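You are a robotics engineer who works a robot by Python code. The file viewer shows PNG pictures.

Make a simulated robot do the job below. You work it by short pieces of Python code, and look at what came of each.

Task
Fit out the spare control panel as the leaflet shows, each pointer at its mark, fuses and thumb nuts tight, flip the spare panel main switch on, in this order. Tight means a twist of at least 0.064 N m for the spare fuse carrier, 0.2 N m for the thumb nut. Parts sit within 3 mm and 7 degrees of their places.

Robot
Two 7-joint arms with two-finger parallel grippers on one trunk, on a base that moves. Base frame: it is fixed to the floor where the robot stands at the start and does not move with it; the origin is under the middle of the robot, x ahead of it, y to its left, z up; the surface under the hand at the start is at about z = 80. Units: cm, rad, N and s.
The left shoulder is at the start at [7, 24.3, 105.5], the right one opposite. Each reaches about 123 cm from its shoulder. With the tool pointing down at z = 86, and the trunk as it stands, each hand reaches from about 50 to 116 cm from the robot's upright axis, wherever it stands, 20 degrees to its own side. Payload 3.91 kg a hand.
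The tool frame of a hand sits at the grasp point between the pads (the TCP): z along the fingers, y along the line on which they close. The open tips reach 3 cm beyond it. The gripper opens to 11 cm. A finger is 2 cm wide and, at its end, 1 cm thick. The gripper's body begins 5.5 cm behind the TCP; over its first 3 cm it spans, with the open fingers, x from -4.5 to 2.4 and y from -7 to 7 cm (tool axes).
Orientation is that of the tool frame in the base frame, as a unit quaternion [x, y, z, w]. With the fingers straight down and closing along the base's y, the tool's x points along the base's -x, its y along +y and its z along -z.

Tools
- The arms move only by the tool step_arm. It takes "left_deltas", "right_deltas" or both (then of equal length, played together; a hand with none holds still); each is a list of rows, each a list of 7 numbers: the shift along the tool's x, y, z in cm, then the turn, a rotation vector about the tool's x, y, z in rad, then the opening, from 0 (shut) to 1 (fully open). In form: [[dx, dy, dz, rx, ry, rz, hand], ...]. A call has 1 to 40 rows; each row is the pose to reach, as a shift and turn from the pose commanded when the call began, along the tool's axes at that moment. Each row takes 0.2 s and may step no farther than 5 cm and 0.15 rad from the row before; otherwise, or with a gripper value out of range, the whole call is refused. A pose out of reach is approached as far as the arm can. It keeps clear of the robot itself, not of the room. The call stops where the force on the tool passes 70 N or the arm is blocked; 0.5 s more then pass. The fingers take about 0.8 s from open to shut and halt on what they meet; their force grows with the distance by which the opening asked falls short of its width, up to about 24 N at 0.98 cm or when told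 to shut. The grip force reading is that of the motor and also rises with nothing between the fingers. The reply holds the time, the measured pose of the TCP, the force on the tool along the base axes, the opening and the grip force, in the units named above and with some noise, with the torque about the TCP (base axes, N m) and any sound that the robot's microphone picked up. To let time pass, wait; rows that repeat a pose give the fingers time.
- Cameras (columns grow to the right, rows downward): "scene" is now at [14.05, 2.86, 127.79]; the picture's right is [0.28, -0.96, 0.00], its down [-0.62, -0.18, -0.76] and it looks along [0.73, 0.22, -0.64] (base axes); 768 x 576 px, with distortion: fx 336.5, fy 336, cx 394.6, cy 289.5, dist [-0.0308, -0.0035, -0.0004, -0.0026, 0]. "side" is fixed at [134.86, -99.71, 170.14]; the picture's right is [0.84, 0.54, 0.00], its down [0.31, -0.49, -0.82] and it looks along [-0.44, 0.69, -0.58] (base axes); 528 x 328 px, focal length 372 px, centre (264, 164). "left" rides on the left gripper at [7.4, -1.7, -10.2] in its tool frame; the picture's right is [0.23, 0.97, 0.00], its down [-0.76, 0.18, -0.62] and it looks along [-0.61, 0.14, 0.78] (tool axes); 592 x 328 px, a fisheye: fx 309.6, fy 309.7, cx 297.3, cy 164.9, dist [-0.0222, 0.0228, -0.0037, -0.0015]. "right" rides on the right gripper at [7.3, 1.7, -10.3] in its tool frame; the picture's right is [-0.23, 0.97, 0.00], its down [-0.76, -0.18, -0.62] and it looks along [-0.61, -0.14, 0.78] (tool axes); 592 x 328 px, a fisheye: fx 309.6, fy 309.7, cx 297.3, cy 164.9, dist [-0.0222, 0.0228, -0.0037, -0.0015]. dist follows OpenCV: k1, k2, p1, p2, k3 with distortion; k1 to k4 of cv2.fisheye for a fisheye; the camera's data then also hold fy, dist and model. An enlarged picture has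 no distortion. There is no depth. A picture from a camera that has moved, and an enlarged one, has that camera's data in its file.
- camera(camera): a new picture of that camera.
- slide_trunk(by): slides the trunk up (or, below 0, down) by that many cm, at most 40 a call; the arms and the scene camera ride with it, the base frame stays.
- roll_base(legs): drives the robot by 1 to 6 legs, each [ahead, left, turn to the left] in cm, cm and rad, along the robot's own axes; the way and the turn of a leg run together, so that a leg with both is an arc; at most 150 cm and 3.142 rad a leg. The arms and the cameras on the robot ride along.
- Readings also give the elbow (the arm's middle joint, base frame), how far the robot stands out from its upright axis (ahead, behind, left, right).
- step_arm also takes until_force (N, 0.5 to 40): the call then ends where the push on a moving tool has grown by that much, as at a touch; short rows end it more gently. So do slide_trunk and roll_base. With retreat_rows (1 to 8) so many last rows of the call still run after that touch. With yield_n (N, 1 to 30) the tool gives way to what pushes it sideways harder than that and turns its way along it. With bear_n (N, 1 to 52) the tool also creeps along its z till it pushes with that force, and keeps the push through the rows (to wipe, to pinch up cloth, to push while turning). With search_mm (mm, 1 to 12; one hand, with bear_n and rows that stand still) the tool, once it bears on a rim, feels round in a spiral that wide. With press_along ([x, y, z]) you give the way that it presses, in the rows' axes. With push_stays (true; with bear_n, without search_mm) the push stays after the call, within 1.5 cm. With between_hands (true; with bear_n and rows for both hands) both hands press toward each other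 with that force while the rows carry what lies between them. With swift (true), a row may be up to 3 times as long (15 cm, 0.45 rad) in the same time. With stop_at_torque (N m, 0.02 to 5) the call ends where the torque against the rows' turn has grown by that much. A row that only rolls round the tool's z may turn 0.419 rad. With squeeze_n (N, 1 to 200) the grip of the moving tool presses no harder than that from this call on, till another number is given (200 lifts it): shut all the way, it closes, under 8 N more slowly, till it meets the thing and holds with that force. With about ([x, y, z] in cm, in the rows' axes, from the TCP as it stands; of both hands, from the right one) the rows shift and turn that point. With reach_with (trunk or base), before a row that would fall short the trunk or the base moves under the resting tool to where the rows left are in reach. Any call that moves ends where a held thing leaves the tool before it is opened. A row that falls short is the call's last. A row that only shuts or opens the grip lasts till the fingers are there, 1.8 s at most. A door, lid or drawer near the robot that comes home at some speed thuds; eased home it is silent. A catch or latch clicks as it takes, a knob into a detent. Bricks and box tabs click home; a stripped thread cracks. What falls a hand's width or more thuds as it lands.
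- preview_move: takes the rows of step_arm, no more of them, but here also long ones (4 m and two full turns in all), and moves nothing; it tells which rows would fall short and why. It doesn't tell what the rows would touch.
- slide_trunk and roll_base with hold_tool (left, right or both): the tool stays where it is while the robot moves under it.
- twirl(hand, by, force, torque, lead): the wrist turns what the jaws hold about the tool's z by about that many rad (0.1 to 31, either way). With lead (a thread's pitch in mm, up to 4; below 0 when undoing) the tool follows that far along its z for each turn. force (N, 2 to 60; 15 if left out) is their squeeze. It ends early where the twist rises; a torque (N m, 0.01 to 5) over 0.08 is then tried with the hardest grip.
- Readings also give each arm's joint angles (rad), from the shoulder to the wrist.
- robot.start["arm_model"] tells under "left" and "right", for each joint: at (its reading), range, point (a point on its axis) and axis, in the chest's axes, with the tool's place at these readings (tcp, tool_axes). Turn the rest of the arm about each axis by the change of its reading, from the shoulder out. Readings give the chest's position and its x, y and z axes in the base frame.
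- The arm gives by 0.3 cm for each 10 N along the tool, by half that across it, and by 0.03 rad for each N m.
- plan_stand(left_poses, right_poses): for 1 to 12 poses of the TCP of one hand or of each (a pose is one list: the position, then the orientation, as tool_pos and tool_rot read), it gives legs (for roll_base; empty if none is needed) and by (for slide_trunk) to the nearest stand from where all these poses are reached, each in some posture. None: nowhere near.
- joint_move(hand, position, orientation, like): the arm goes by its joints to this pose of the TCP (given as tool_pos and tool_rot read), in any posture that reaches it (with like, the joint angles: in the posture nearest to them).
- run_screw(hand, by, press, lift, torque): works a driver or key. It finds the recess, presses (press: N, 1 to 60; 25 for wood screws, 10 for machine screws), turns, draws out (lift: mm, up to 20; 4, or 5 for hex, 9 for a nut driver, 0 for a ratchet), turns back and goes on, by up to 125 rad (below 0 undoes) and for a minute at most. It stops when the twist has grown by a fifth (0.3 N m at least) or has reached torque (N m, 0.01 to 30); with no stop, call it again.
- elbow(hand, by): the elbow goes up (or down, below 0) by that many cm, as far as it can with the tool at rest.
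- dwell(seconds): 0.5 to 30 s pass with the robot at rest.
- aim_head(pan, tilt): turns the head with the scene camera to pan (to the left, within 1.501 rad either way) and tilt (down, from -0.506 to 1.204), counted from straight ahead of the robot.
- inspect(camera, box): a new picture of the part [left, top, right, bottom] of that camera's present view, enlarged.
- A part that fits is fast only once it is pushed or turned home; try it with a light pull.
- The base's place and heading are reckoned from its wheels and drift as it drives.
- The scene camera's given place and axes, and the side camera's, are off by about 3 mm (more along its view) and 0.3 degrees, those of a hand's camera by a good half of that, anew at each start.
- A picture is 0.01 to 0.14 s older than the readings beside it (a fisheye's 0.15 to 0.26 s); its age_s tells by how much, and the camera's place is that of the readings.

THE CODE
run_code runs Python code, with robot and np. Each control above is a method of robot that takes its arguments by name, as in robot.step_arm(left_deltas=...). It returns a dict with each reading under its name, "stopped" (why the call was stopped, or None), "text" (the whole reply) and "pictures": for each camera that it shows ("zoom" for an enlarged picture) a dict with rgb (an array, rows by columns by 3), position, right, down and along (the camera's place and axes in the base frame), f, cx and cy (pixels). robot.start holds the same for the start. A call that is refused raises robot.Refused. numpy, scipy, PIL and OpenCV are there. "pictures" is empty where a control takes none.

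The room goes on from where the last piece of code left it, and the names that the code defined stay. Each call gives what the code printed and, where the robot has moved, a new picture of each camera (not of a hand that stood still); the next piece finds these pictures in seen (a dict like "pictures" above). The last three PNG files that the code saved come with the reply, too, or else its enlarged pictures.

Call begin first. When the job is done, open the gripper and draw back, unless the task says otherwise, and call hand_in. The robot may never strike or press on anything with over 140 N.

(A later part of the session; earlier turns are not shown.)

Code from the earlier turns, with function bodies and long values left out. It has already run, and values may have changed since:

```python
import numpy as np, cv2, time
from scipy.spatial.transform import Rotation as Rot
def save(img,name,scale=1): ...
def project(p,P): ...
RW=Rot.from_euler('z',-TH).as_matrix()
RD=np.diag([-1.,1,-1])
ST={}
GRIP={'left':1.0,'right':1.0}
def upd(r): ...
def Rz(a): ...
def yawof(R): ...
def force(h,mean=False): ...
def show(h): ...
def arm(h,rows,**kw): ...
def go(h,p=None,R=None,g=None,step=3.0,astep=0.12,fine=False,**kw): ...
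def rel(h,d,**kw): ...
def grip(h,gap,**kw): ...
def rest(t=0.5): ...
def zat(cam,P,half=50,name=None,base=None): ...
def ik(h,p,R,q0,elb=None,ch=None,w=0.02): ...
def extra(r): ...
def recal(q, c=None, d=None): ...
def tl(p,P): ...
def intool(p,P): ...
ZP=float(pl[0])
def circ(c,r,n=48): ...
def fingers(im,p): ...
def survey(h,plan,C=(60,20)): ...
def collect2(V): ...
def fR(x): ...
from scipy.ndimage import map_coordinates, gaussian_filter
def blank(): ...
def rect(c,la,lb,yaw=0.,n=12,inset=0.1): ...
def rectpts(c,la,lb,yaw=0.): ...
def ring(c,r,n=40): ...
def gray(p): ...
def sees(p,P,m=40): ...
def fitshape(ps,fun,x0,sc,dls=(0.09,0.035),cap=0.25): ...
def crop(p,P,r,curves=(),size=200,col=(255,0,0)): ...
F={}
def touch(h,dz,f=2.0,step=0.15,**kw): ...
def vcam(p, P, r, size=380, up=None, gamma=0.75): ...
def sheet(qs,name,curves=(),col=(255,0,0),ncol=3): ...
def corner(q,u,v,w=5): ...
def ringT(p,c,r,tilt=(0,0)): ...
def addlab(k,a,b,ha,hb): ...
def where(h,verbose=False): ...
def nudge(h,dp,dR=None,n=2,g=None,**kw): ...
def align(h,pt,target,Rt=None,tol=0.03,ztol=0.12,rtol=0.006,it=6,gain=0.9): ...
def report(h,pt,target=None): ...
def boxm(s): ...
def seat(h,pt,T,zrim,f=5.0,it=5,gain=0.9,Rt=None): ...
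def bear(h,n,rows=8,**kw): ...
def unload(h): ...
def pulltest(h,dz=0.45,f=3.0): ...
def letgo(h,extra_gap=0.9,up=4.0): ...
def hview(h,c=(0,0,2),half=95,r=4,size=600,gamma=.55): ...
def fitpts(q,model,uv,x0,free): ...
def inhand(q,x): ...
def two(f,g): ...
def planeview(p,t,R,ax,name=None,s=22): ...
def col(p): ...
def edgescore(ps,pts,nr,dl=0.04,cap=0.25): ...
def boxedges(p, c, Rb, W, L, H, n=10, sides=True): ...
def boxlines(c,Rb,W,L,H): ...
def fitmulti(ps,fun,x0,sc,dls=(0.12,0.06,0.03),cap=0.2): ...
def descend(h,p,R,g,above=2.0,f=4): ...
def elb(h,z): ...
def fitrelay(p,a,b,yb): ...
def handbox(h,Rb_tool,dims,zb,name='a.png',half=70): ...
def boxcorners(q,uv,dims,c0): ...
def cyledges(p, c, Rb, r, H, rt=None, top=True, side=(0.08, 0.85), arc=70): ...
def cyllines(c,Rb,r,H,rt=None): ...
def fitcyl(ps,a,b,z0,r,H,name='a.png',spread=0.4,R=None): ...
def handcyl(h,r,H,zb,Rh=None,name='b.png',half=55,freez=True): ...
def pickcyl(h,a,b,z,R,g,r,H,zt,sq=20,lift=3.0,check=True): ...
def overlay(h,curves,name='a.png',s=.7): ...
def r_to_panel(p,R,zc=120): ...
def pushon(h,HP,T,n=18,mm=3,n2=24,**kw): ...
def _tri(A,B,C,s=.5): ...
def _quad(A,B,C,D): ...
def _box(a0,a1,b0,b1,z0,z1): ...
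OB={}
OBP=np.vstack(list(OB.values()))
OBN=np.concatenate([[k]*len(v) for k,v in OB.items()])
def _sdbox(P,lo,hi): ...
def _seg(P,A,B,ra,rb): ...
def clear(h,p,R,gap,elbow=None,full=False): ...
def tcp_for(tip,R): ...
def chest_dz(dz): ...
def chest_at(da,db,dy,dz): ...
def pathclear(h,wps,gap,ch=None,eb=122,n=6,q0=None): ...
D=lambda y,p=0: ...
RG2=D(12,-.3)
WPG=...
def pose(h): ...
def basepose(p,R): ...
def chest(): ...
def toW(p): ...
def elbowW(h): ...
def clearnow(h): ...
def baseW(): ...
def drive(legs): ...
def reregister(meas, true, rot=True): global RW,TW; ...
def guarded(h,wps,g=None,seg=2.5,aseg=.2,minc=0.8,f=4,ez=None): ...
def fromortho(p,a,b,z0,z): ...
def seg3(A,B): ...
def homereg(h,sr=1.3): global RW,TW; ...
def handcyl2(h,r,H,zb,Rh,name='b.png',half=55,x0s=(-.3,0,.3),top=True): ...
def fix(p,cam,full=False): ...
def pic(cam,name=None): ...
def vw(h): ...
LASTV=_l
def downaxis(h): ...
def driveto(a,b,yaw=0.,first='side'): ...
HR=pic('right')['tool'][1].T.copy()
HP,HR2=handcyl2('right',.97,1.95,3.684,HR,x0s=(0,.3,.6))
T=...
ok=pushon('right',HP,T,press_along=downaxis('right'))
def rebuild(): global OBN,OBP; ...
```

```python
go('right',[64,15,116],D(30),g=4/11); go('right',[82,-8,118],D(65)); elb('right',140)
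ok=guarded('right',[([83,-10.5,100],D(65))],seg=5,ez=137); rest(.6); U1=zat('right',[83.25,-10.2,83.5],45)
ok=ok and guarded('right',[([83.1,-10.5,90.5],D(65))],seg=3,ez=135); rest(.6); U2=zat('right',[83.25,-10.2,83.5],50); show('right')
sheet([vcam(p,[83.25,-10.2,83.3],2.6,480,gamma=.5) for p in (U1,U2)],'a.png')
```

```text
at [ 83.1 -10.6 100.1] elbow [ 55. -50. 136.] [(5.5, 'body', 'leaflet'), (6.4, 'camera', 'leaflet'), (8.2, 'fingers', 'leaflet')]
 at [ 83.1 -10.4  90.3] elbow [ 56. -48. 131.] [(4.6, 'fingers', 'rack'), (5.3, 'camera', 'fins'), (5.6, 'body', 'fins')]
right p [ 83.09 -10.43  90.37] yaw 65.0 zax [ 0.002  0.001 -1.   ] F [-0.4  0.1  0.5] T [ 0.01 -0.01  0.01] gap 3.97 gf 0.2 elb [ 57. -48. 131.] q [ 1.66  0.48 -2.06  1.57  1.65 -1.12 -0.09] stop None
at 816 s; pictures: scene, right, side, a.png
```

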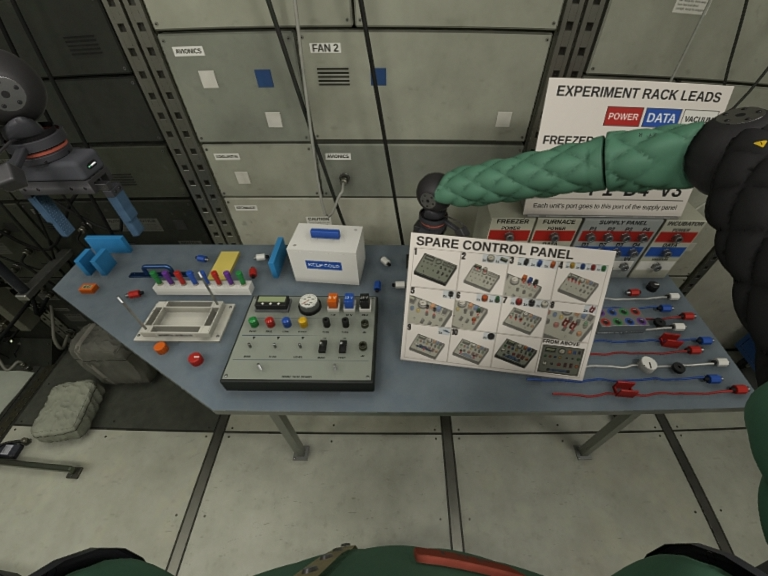

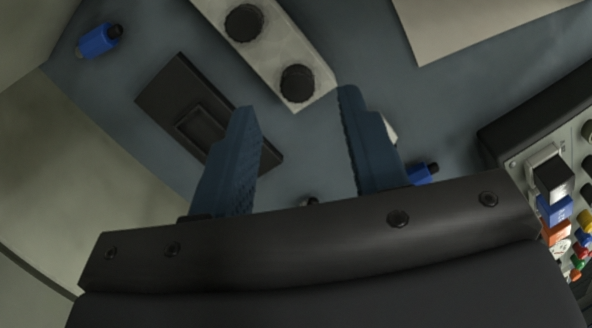

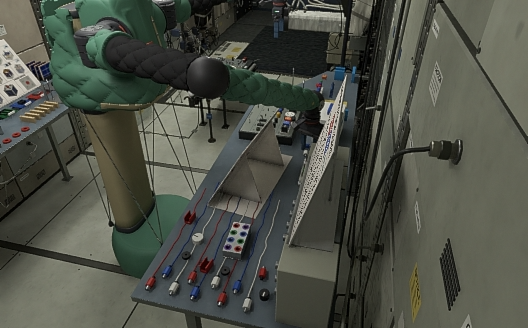

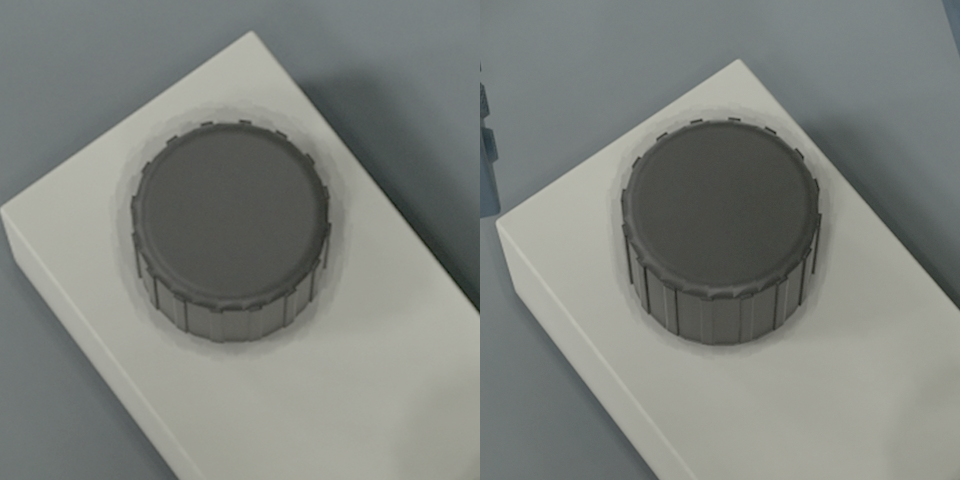

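```python
x=fitcyl([U2],83.25,-10.2,82.6,1.03,1.4)
def centre(h,q,P,dz=0):
    # move so that the tool's axis stands over P, as both were seen in picture q
    e=np.array(P,float)-q['tool'][0]; nudge(h,[e[0],e[1],dz])
centre('right',U2,[x[0],x[1],0],-2.5); grip('right',3.0); rest(.5); pic('right'); U3=zat('right',[x[0],x[1],83.3],50); x=fitcyl([U3],x[0],x[1],82.6,1.03,1.4,spread=.15); print('in tool',intool(U3,[x[0],x[1],82.6]))
centre('right',U3,[x[0],x[1],0]); touch('right',U3['tool'][0][2]-85.0,2.0,.1); rest(.5); zc=pic('right')['tool'][0][2]; print('tip z at touch',zc-3); show('right')
nudge('right',[0,0,.15]); rest(.5); pic('right'); U4=zat('right',[x[0],x[1],83.3],50); x=fitcyl([U4],x[0],x[1],zc-3,1.03,1.4,spread=.15); print('in tool',intool(U4,[x[0],x[1],zc-3]))
```

```text
cyl [ 83.306 -10.15    1.049   1.386] score 0.99
 cyl [ 83.251 -10.083   1.064   1.347] score 1.00
in tool [-0.053  0.     5.49 ]
  note: stopped in row 30 (right hand): the force on the tool changed by as much as was asked; the commanded pose now lies on the row's line, as far along as the tool got
tip z at touch 82.21178692823517
right p [ 83.17 -10.09  85.18] yaw 65.0 zax [-0.002  0.004 -1.   ] F [ 0.6 -0.7  1.1] T [ 0.03 -0.03  0.03] gap 3.01 gf 0.0 elb [ 58. -46. 128.] q [ 1.6   0.46 -2.08  1.52  1.62 -1.07 -0.09] stop None
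 cyl [83.268 -9.955  1.099  1.317] score 0.99
in tool [-0.143  0.019  3.121]
at 827 s; pictures: scene, right, side, a.png
```

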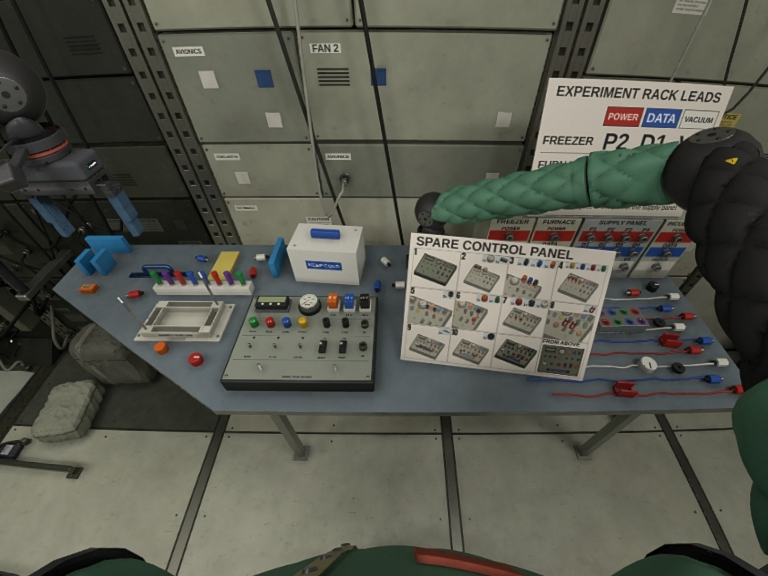

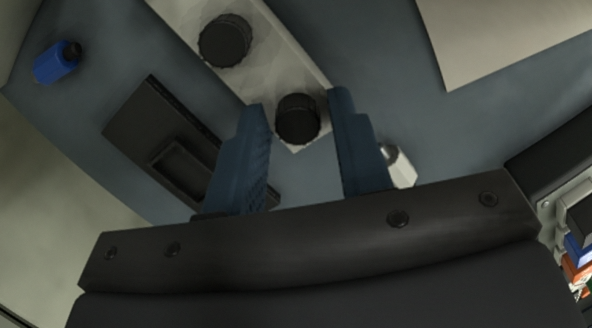

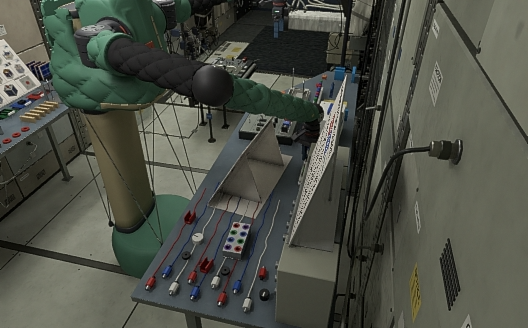

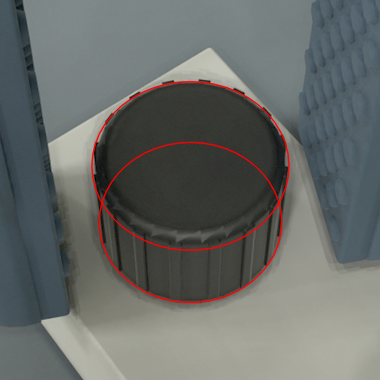

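```python
grip('right',0,squeeze_n=18); show('right')
r=touch('right',-4.0,5,0.2); show('right')
if not r['stopped']:
    ok=guarded('right',[([83.1,-10,100],D(65))],seg=4,ez=135); go('right',[82,-8,118],D(65)); go('right',[64,10,118],D(65)); go('right',[56,14,104],D(90)); rest(.6)
    b=pic('right'); t,R=b['tool']; zs=zat('scene',t+[0,0,-3.5],24); QS=vcam(zs,t+[0,0,-3.5],3.5,480,gamma=.6); QS['tool']=(t,R); QS['gap']=ST['right_finger_gap']
    H=hview('right',c=(0,0,3),half=55,r=2.6,size=480,gamma=.6); sheet([H,QS],'a.png')
```

```text
right p [ 83.24 -10.2   85.39] yaw 64.9 zax [ 0.001  0.003 -1.   ] F [ 0.1 -0.   0.6] T [-0.01  0.01  0.01] gap 2.0 gf 15.4 elb [ 58. -46. 128.] q [ 1.6   0.46 -2.08  1.52  1.62 -1.07 -0.09] stop None
right p [ 83.23 -10.08  89.41] yaw 64.9 zax [ 0.001  0.003 -1.   ] F [ 0.3  0.1 -0.5] T [0.01 0.01 0.  ] gap 2.0 gf 16.0 elb [ 57. -48. 130.] q [ 1.64  0.48 -2.06  1.55  1.64 -1.11 -0.09] stop None
 at [ 83.  -10.  100.1] elbow [ 55. -49. 136.] [(5.4, 'body', 'leaflet'), (6.4, 'camera', 'leaflet'), (8.8, 'flange', 'leaflet')]
at 845 s; pictures: scene, right, side, a.png
```

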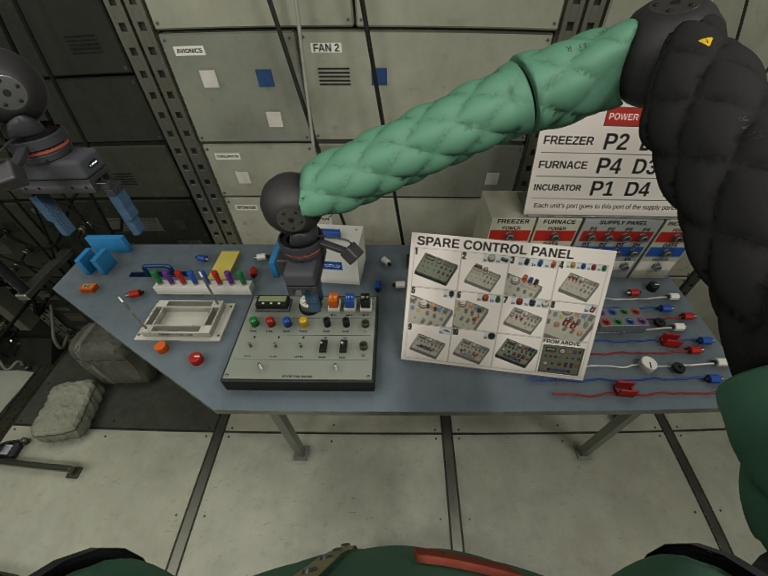

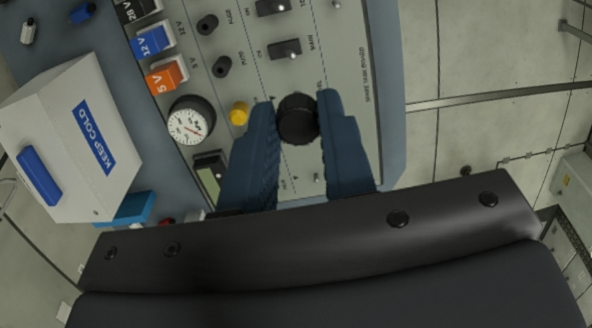

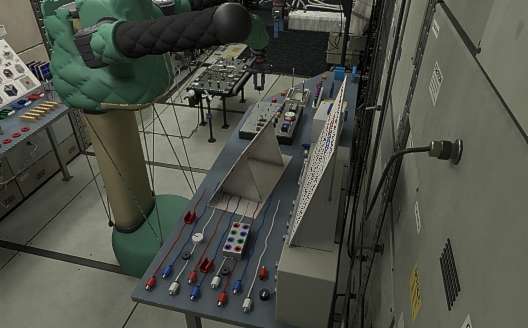

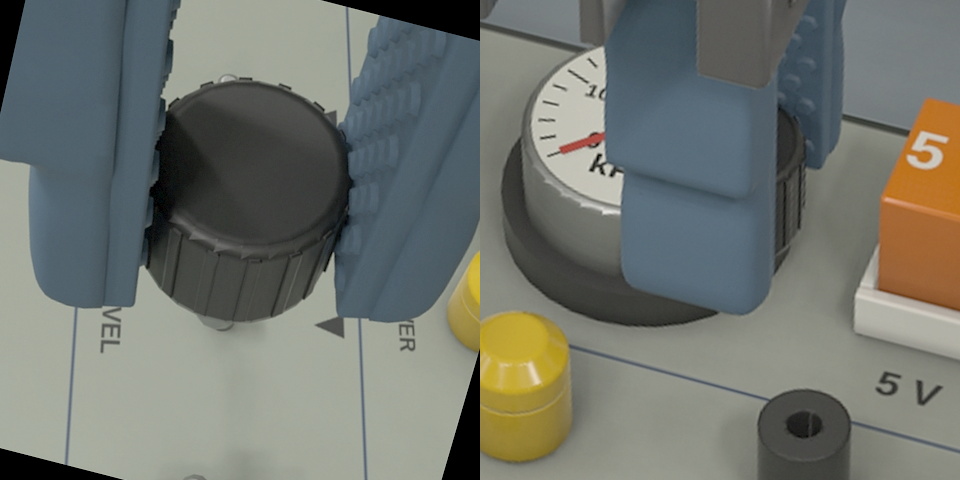

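```python
def sideview(h,yaw,p=(56,0,140),half=26,zc=3.5,r=3.2):
    go(h,p,D(yaw)); rest(.8); b=pic(h); t,R=b['tool']; zs=zat('scene',t+R@[0,0,zc],half)
    zs['tool']=(t,R); zs['gap']=ST[h+'_finger_gap']; return zs
def toolplane(zs,ax,lim=(-3,3,-1,7),s=70):
    t,R=zs['tool']; U=np.arange(lim[0],lim[1],1/s); Z=np.arange(lim[2],lim[3],1/s); UU,ZZ=np.meshgrid(U,Z); P=np.zeros(UU.shape+(3,)); P[...,ax]=UU; P[...,2]=ZZ
    uv=project(zs,t+P@R.T).astype(np.float32); im=cv2.remap(np.ascontiguousarray(zs['rgb']),uv[...,0],uv[...,1],cv2.INTER_CUBIC); im=(255*(im/255.)**.6).astype(np.uint8); ov=im.copy()
    for z in range(lim[2],lim[3]): cv2.line(ov,(0,int((z-lim[2])*s)),(im.shape[1],int((z-lim[2])*s)),(255,255,0),1)
    for u in range(lim[0],lim[1]): cv2.line(ov,(int((u-lim[0])*s),0),(int((u-lim[0])*s),im.shape[0]),(255,255,0),1)
    return cv2.addWeighted(im,.8,ov,.2,0)
go('right',[56,4,122],D(90)); upd(robot.aim_head(pan=0.0,tilt=0.25))
A1=sideview('right',92,(56,0,144)); A2=sideview('right',2,(56,0,144))
save(np.hstack([toolplane(A1,0),toolplane(A2,1)]),'a.png'); show('right')
```

```text
right p [ 55.98  -0.21 144.23] yaw 2.1 zax [ 0.003  0.004 -1.   ] F [ 0.2 -0.1  0.1] T [-0.01 -0.01  0.02] gap 2.0 gf 15.6 elb [ 38. -48. 168.] q [ 2.5   0.48 -1.92  1.96  2.36 -1.43  1.24] stop None
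at 856 s; pictures: scene, right, side, a.png
```

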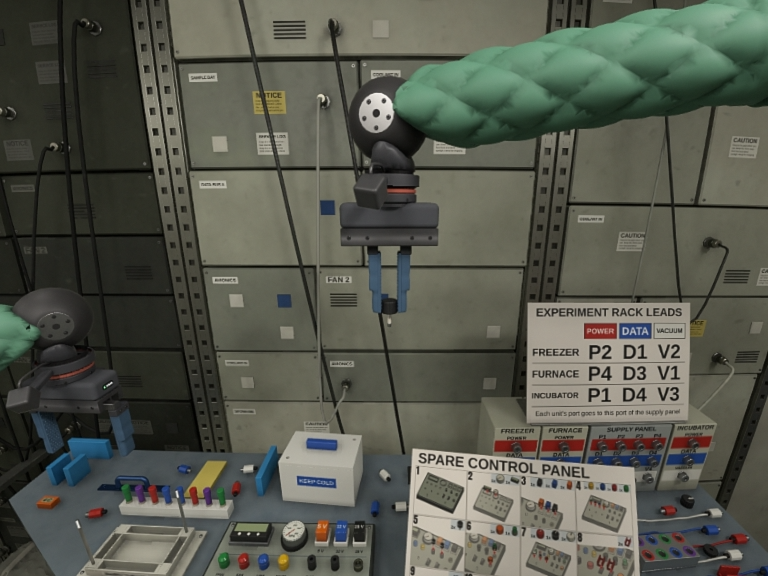

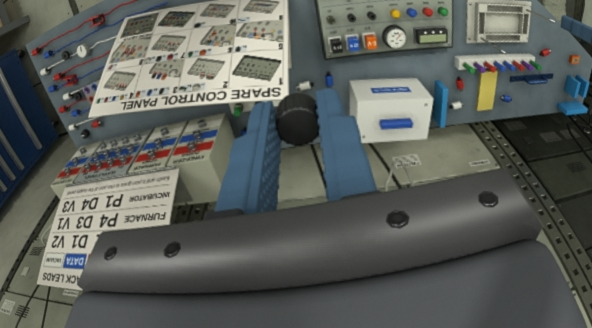

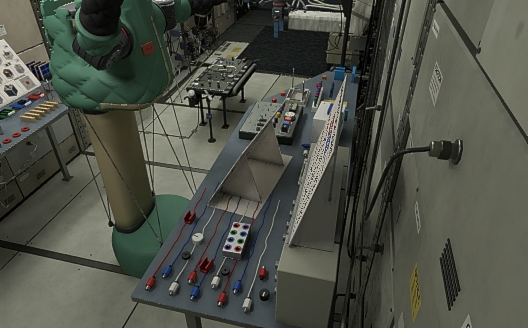

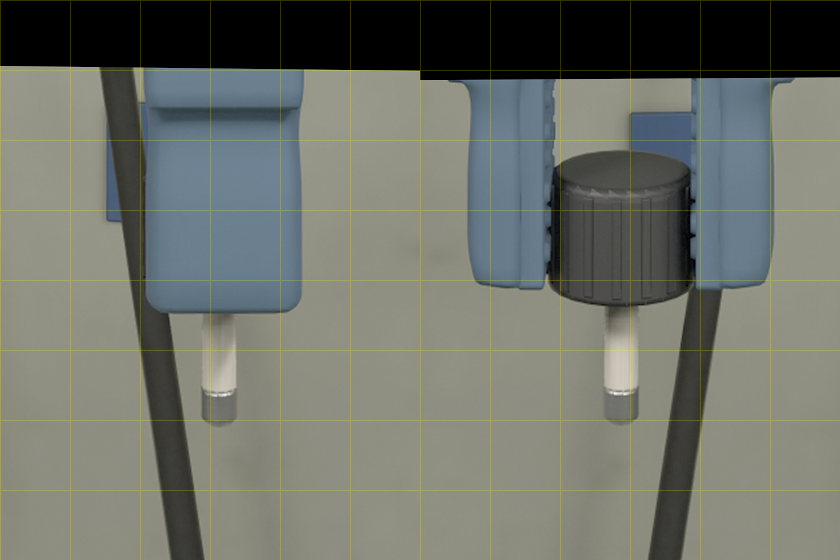

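```python
upd(robot.aim_head(pan=0.1,tilt=0.8))
go('right',[58,10,120],D(45)); go('right',[62,15.4,102],D(90)); elb('right',132); rest(.5)
c,_=handcyl2('right',1.03,1.55,3.2,RD)
HP=np.array([c[0],c[1],5.1]); T=np.array([*F['FUSE1'][:2],86.57-1.9]); Rt=D(90)
go('right',np.array([T[0],T[1],88.3])-Rt@HP,Rt,step=1.5)
align('right',HP,[T[0],T[1],86.95],Rt,tol=.05,ztol=.2,rtol=.008,it=5); show('right'); print(clearnow('right'))
overlay('right',[(circ([T[0],T[1],86.57],.33),(255,0,0)),(circ(tl(LASTV['right'][0],HP),.25),(255,255,0))],s=1)
```

```text
in hand bottom [-0.052  0.043  3.2  ] extra tilt 8.9 score 0.97
 align n 14 err [ 0.017  0.276 -1.301] rot [0.09 0.1  0.04]
 align n 13 err [ 0.046  0.106 -0.061] rot [0.1  0.13 0.04]
 align n 13 err [ 0.015 -0.016 -0.039] rot [0.11 0.09 0.04]
right p [63.98 15.47 92.33] yaw 90.0 zax [ 0.001 -0.002 -1.   ] F [-0.1 -0.2  0. ] T [-0.01 -0.02  0.04] gap 2.0 gf 15.7 elb [ 61. -32. 127.] q [ 1.56  0.2  -1.88  1.78  1.48 -1.26  0.03] stop None
[(9.5, 'forearm', 'leaflet'), (11.0, 'camera', 'leaflet'), (14.5, 'body', 'cold')]
at 870 s; pictures: scene, right, side, b.png, a.png
```

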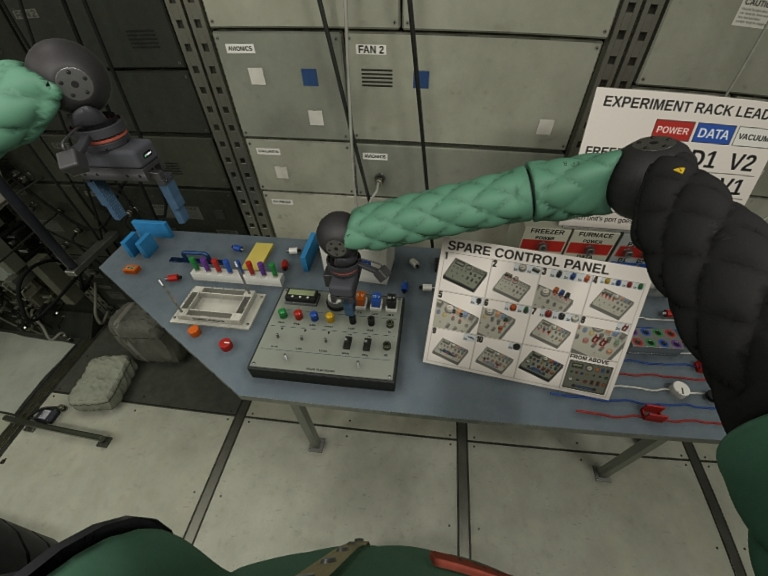

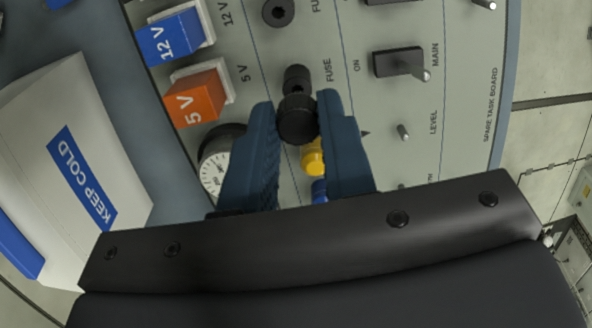

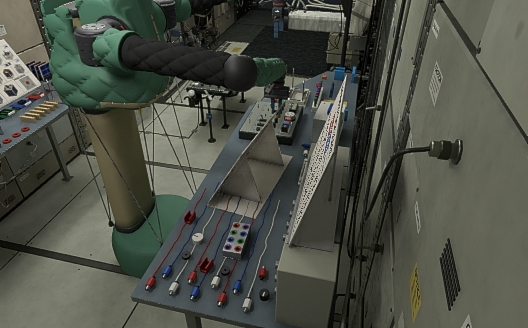

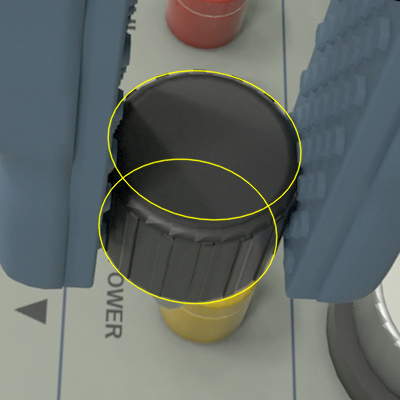

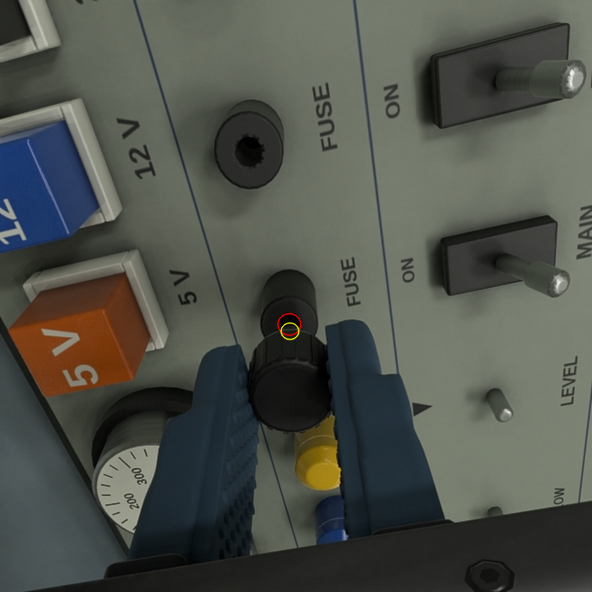

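```python
touch('right',2.6,3.0,.08); P=report('right',HP,T)
sheet([vcam(LASTV['right'][0],[T[0],T[1],87],3,420,gamma=.55)],'a.png')
```

```text
note: stopped in row 26 (right hand): the force on the tool changed by as much as was asked; the commanded pose now lies on the row's line, as far along as the tool got
 part [64.035 15.344 84.955] off [ 0.021 -0.046  0.285] n 13 F [-0.2 -3.2  0.4] T [-0.04  0.    0.04] gap 2.0
at 876 s; pictures: scene, right, side, a.png
```

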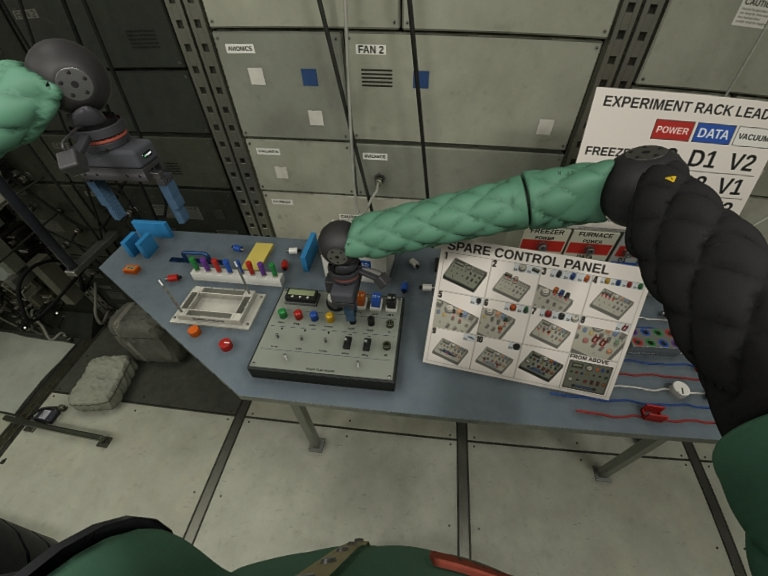

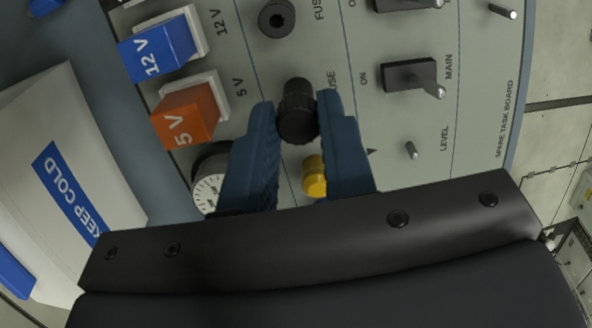

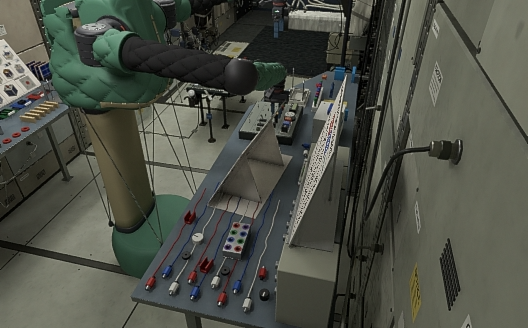

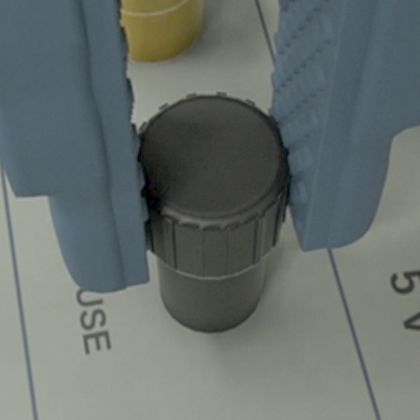

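```python
nudge('right',[0,-.04,0]); bear('right',4,rows=6); P0_=report('right',HP,T)
def roll(h,ang,step=.1,hold=2,**kw):
    n=int(np.ceil(abs(ang)/step)); rows=[[0,0,0,0,0,ang*(i+1)/n,GRIP[h]] for i in range(n)]; r=arm(h,rows+rows[-1:]*hold,**kw); e=extra(r)
    if e: print('  note:',e)
    return r
def torq(h,n=8):
    v=[]
    for i in range(n): rest(.5); v.append((RW@ST[h+'_wrist_torque'])[2])
    return float(np.mean(v))
for k in range(2):
    r=roll('right',1.2,bear_n=4,stop_at_torque=.06); show('right'); report('right',HP,T); print('Tz',round(torq('right'),3))
    if r['stopped']: break
blank()
```

```text
bear: 
 part [64.036 15.344 84.953] off [ 0.021 -0.046  0.283] n 13 F [-0.7 -3.7  2.4] T [-0.09 -0.   -0.01] gap 2.0
right p [63.9  15.36 90.16] yaw 21.4 zax [-0.004 -0.008 -1.   ] F [-0.  -0.3  1.7] T [ 0.04 -0.04  0.01] gap 2.0 gf 15.7 elb [ 61. -33. 122.] q [ 1.46  0.21 -1.82  1.76  1.4  -1.33  1.21] stop None
 part [63.986 15.354 84.903] off [-0.029 -0.036  0.233] n 16 F [-0.6  0.3  2.5] T [ 0.01 -0.03 -0.03] gap 2.0
Tz -0.02
right p [64.16 15.28 90.27] yaw -47.5 zax [-0.001 -0.002 -1.   ] F [-0.2  1.4  5.6] T [ 0.02 -0.01  0.04] gap 2.0 gf 15.9 elb [ 60. -34. 117.] q [ 1.37  0.23 -1.71  1.76  1.33 -1.42  2.39] stop None
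 part [63.978 15.402 84.867] off [-0.036  0.012  0.197] n 10 F [-0.1  1.2  5.5] T [ 0.07 -0.05  0.02] gap 2.0
Tz 0.016
at 894 s; pictures: scene, right, side
```

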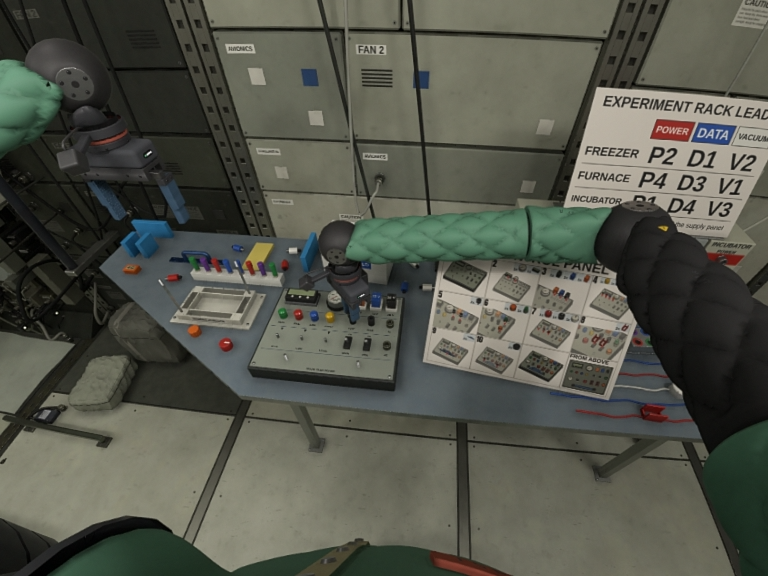

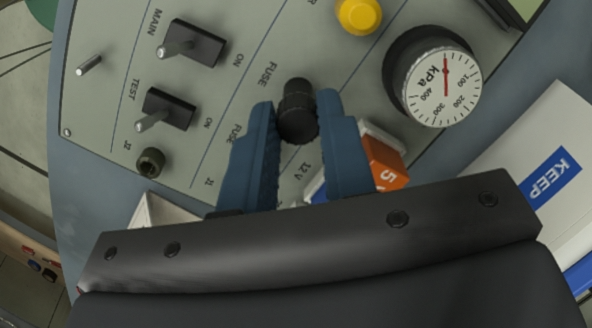

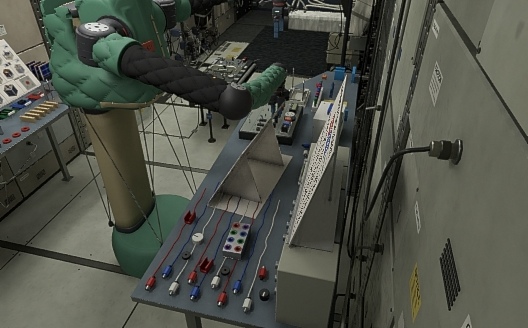

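```python
unload('right'); grip('right',2.8); roll('right',-2.4,step=.2); elb('right',135)
HPc=np.array([0,0.04,5.1])
align('right',HPc,[T[0],T[1],84.85],D(90),tol=.05,ztol=.1,rtol=.008,it=4); show('right')
def twirl(h,**kw):
    r=upd(robot.twirl(hand=h,**kw)); print('twirl:',extra(r)); GRIP[h]=ST[h+'_finger_gap']/11; show(h); return r
r=twirl('right',by=3.0,force=15,torque=0.08,lead=2.0); report('right',HPc,T); blank()
```

```text
align n 12 err [ 0.079  0.036 -0.065] rot [0.36 0.11 0.13]
 align n 11 err [-0.019  0.042 -0.003] rot [-0.09 -0.    0.12]
right p [64.01 15.38 90.02] yaw 89.9 zax [ 0.001  0.006 -1.   ] F [ 0.   0.3 -0.1] T [-0.01  0.   -0.02] gap 2.78 gf 0.1 elb [ 62. -28. 134.] q [ 1.7   0.12 -2.09  1.76  1.6  -1.05  0.04] stop None
twirl: fingers rolled: 3.002 | strokes: 3
right p [64.14 15.35 90.14] yaw 38.3 zax [-0.005  0.005 -1.   ] F [-0.7 -0.1  0. ] T [-0.03  0.02 -0.03] gap 3.19 gf 0.1 elb [ 61. -32. 126.] q [ 1.55  0.18 -1.92  1.76  1.48 -1.22  0.92] stop None
 part [63.986 15.329 84.768] off [-0.028 -0.061  0.098] n 17 F [-0.4 -0.   0.1] T [-0.03  0.01  0.01] gap 3.19
at 917 s; pictures: scene, right, side
```

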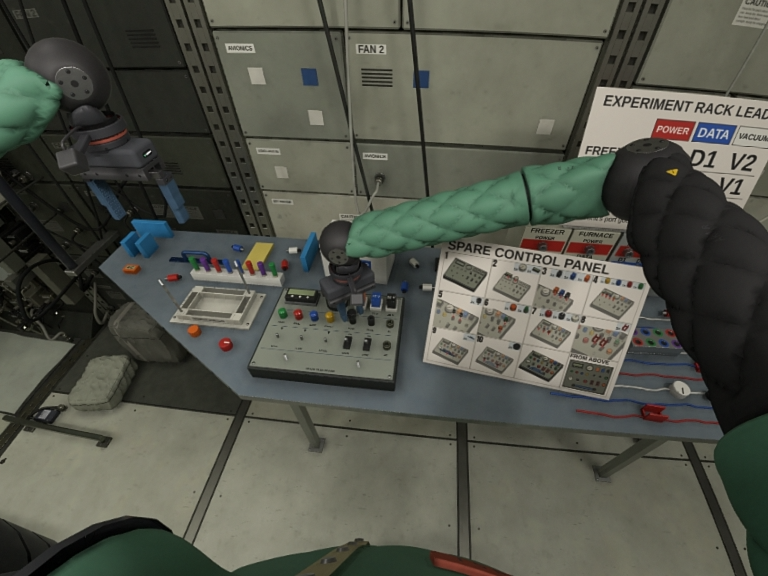

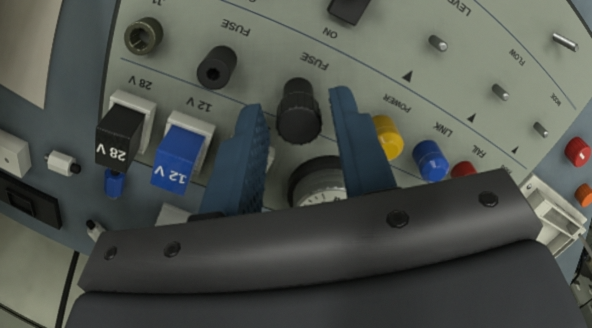

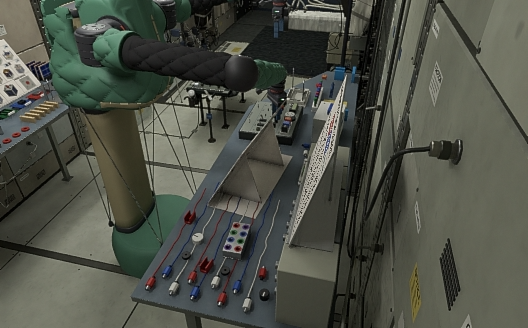

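```python
roll('right',-0.9,step=.2); elb('right',137)
align('right',HPc,[T[0],T[1],84.8],D(90),tol=.05,ztol=.1,rtol=.008,it=3)
r=twirl('right',by=4.5,force=15,torque=0.10,lead=2.0); report('right',HPc,T); blank()
```

```text
align n 10 err [-0.081  0.021  0.036] rot [-0.14 -0.16  0.25]
 align n 10 err [-0.016 -0.019 -0.029] rot [-0.15 -0.17  0.25]
twirl: fingers rolled: 3.77 | strokes: 4 | stopped: the twist at the wrist rose to the torque asked for
right p [64.07 15.26 90.24] yaw 97.2 zax [-0.004  0.005 -1.   ] F [1.  0.3 1. ] T [-0.02  0.04 -0.03] gap 3.2 gf 0.2 elb [ 60. -34. 118.] q [ 1.36  0.23 -1.72  1.76  1.33 -1.41 -0.14] stop the twist at the wrist rose to the torque asked for
 part [64.04  15.35  84.905] off [ 0.025 -0.041  0.235] n 9 F [ 0.1  0.2 -0. ] T [ 0.03 -0.01  0.01] gap 3.2
at 945 s; pictures: scene, right, side
```

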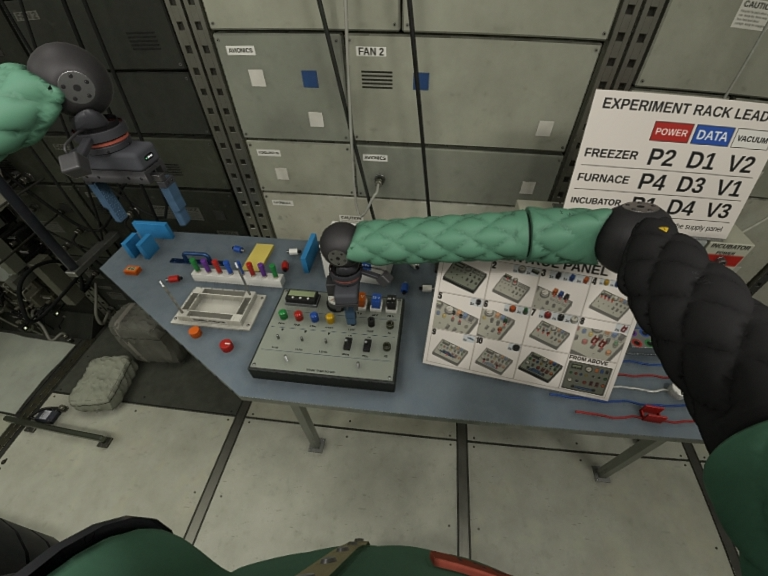

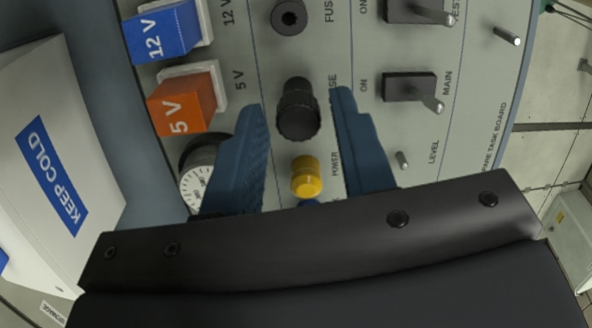

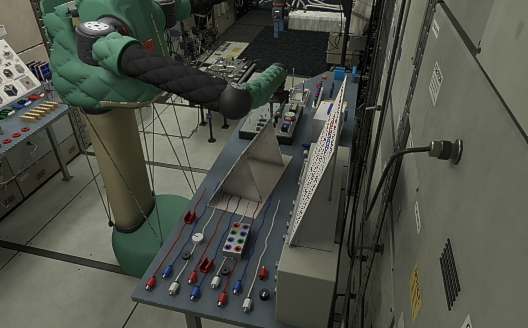

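```python
elb('right',135)
def checktight(h,want,sq,da=.015,nmax=25,ns=8):
    grip(h,0,squeeze_n=sq); rest(.5); t0=torq(h,ns); print('baseline',round(t0,3),'gf',ST[h+'_gripper_force'],'F',force(h,True).round(1)); y0=yawof(pic(h)['tool'][1]); out=[]
    for i in range(nmax):
        r=roll(h,da,hold=1); t=torq(h,3)
        if abs(t)>want*.6: t=(3*t+ns*torq(h,ns))/(3+ns)
        out.append((round(float(y0-yawof(pic(h)['tool'][1])),3),round(t,3)))
        if abs(t)>want: break
    print(out); return t
align('right',HPc,[T[0],T[1],84.8],None,tol=.04,ztol=.1,it=3)
t=checktight('right',0.085,9); grip('right',3.0); print('free',round(torq('right',10),3)); blank()
```

```text
align n 9 err [-0.014 -0.043 -0.086] rot [0. 0. 0.]
 align n 9 err [ 0.039  0.027 -0.023] rot [0. 0. 0.]
 align n 9 err [ 0.036  0.031 -0.026] rot [0. 0. 0.]
 align n 9 err [ 0.036  0.029 -0.026] rot [0. 0. 0.]
baseline 0.04 gf 7.3 F [-0.8  0.5 -0.3]
[(0.011, 0.05), (0.022, 0.033), (0.039, 0.003), (0.054, 0.023), (0.066, 0.047), (0.084, 0.031), (0.1, 0.0), (0.117, 0.007), (0.135, -0.023), (0.15, -0.01), (0.158, -0.003), (0.174, -0.003), (0.192, 0.01), (0.203, -0.01), (0.222, -0.0), (0.232, 0.02), (0.25, 0.045), (0.265, 0.047), (0.279, 0.04), (0.295, 0.023), (0.312, 0.02), (0.328, 0.027), (0.341, 0.01), (0.354, 0.044), (0.372, 0.033)]
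free -0.0
at 1026 s; pictures: scene, right, side
```

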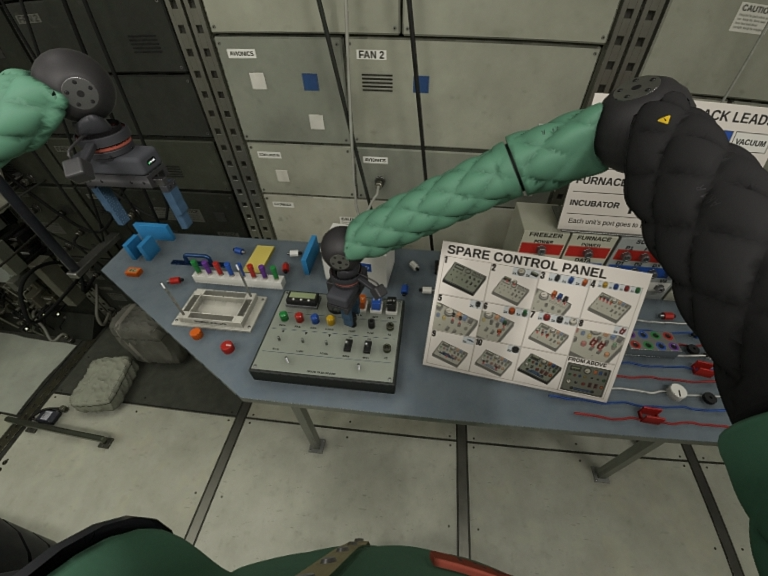

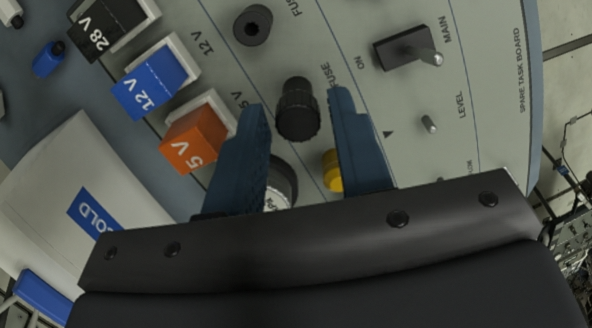

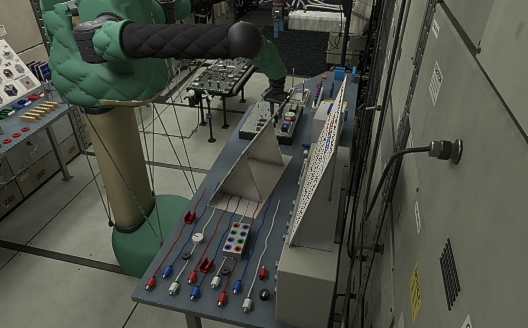

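```python
def ribs(h,c,r,z0,z1):
    rest(.5); where(h); d=LASTV[h][0]; b=pic(h); z=zat(h,[c[0],c[1],z1],45,base=b); 
    dd=np.r_[d['tool'][0]-d['tool0'][0],Rot.from_matrix(d['tool'][1]@d['tool0'][1].T).as_rotvec()]; z=recal(z,d=dd)
    o=z['position']-np.array([c[0],c[1],0]); ph=np.arctan2(o[1],o[0]); A=np.radians(np.round(np.degrees(ph))+np.arange(-60,60,.25)); Z=np.linspace(z1,z0,40); AA,ZZ=np.meshgrid(A,Z)
    uv=project(z,np.stack([c[0]+r*np.cos(AA),c[1]+r*np.sin(AA),ZZ],-1)).astype(np.float32); im=cv2.remap(z['rgb'],uv[...,0],uv[...,1],cv2.INTER_CUBIC)
    return np.degrees(A),im,z
def ribshift(a,b,m=11):
    g=lambda im:(lambda v:v-gaussian_filter(v,12))(im.mean((0,2)))
    sh=np.arange(-m,m,.1); A=a[0][(a[0]>max(a[0][0],b[0][0])+m)&(a[0]<min(a[0][-1],b[0][-1])-m)]
    cs=[np.corrcoef(np.interp(A,a[0],g(a[1])),np.interp(A+s,b[0],g(b[1])))[0,1] for s in sh]; return round(float(sh[np.argmax(cs)]),1),round(float(max(cs)),2)
Ra=ribs('right',T,1.03,86.8,87.7)
grip('right',0,squeeze_n=16); r=roll('right',0.12,step=.03,hold=0,stop_at_torque=.09); show('right'); grip('right',3.0)
Rb=ribs('right',T,1.03,86.8,87.7); print('rolled',np.degrees(yawof(Rb[2]['tool'][1])-yawof(Ra[2]['tool'][1])),'ribs moved',ribshift(Ra,Rb))
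save(np.clip(np.vstack([Ra[1],Rb[1]]).astype(float)*3,0,255),'a.png',1.6)
```

```text
note: stopped in row 2 (right hand): the torque grew by the amount asked; the commanded pose is now the measured one
right p [64.02 15.36 90.04] yaw 74.5 zax [-0.002  0.008 -1.   ] F [-0.3  0.6  0.7] T [ 0.   0.  -0.1] gap 2.01 gf 14.1 elb [ 61. -28. 135.] q [ 1.7   0.1  -2.12  1.75  1.6  -1.02  0.3 ] stop stopped in row 2 (right hand): the torque grew by the amount asked; the commanded pose is now the measured one
rolled -0.9765838363370977 ribs moved (-1.6, 0.99)
at 1030 s; pictures: scene, side, a.png
```

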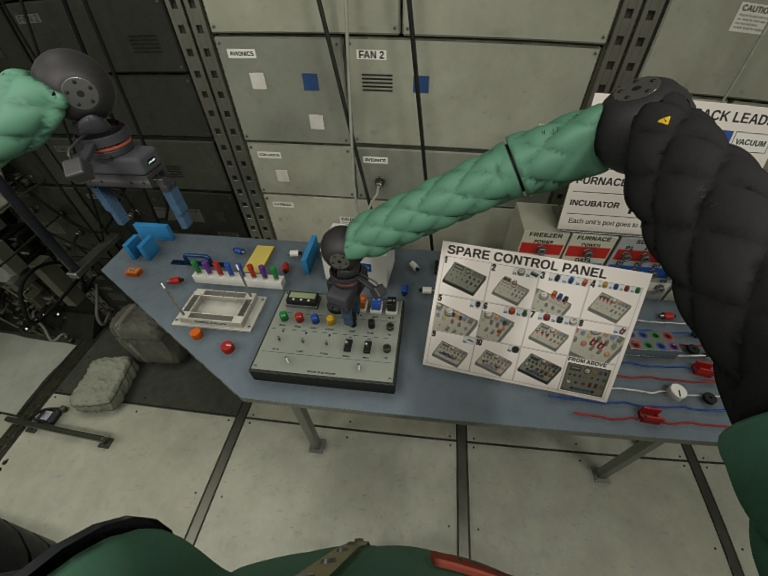

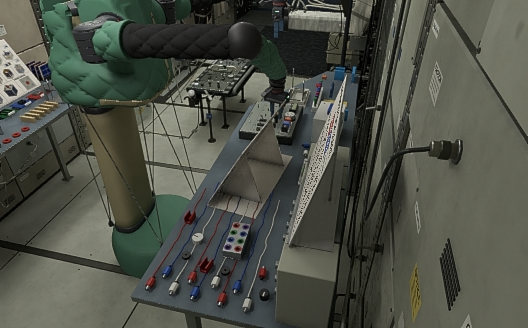

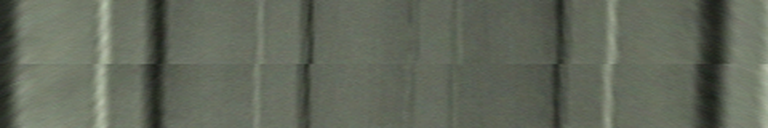

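```python
Ra=Rb
grip('right',0,squeeze_n=9); print('gf',ST['right_gripper_force']); out=[]
for i in range(3):
    r=roll('right',0.05,step=.05,hold=0); out.append(round((RW@ST['right_wrist_torque'])[2],2)); out.append([round(torq('right',1),2) for k in range(4)])
print(out); grip('right',3.0)
Rb=ribs('right',T,1.03,86.8,87.7); print('rolled',np.degrees(yawof(Rb[2]['tool'][1])-yawof(Ra[2]['tool'][1])),'ribs moved',ribshift(Ra,Rb))
blank()
```

```text
gf 7.2
[np.float64(0.09), [0.04, 0.05, 0.04, 0.03], np.float64(0.1), [0.08, 0.08, 0.03, 0.07], np.float64(0.07), [0.05, 0.01, 0.01, 0.0]]
rolled -8.13893022052467 ribs moved (0.4, 0.89)
at 1040 s; pictures: scene, right, side
```

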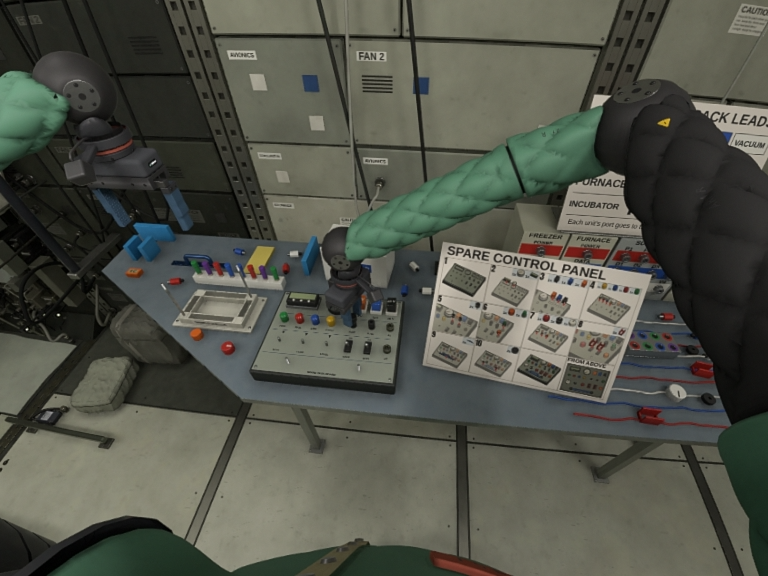

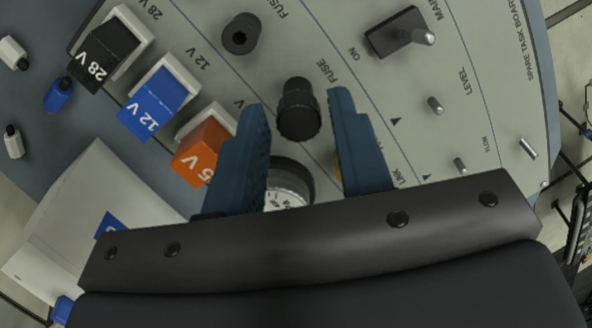

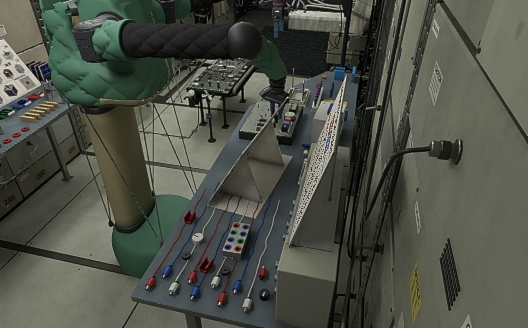

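```python
rel('right',[0,0,5],step=.8); go('right',[64,15,116],D(65),g=3.6/11); go('right',[82,-12,118],D(65)); elb('right',140)
ok=guarded('right',[([83,-15.3,100],D(65)),([83.1,-15.3,90.3],D(65))],seg=4,ez=136); rest(.6); pic('right'); U2=zat('right',[83.2,-15.1,83.2],50)
x=fitcyl([U2],83.2,-15.05,82.3,1.06,1.4)
centre('right',U2,[x[0],x[1],0],-2.5); grip('right',3.0); rest(.5); pic('right'); U3=zat('right',[x[0],x[1],83.3],50); x=fitcyl([U3],x[0],x[1],82.3,1.06,1.4,spread=.15); print('in tool',intool(U3,[x[0],x[1],82.3]))
centre('right',U3,[x[0],x[1],0]); touch('right',U3['tool'][0][2]-85.0,2.0,.1); rest(.5); zc=pic('right')['tool'][0][2]; print('tip z at touch',zc-3)
nudge('right',[0,0,.15]); rest(.5); pic('right'); U4=zat('right',[x[0],x[1],83.3],50); x=fitcyl([U4],x[0],x[1],zc-3,1.06,1.4,spread=.15); print('in tool',intool(U4,[x[0],x[1],zc-3])); print(clearnow('right'))
```

```text
at [ 82.9 -15.3  99.9] elbow [ 53. -54. 131.] [(6.0, 'body', 'leaflet'), (6.7, 'camera', 'leaflet'), (7.4, 'fingers', 'supply')]
 at [ 83.2 -15.4  90.2] elbow [ 55. -51. 132.] [(2.2, 'fingers', 'plug'), (4.9, 'body', 'supply'), (5.3, 'camera', 'supply')]
 cyl [ 83.303 -14.969   1.078   1.369] score 0.98
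 cyl [ 83.258 -15.044   1.079   1.368] score 0.99
in tool [-0.008  0.065  5.488]
  note: stopped in row 28 (right hand): the force on the tool changed by as much as was asked; the commanded pose now lies on the row's line, as far along as the tool got
tip z at touch 82.10586164355034
 cyl [ 83.34  -14.991   1.085   1.403] score 0.98
in tool [ 0.048 -0.015  3.258]
[(-0.3, 'fingers', 'rack'), (3.0, 'forearm', 'leaflet'), (4.3, 'body', 'plug')]
at 1076 s; pictures: scene, right, side, a.png
```

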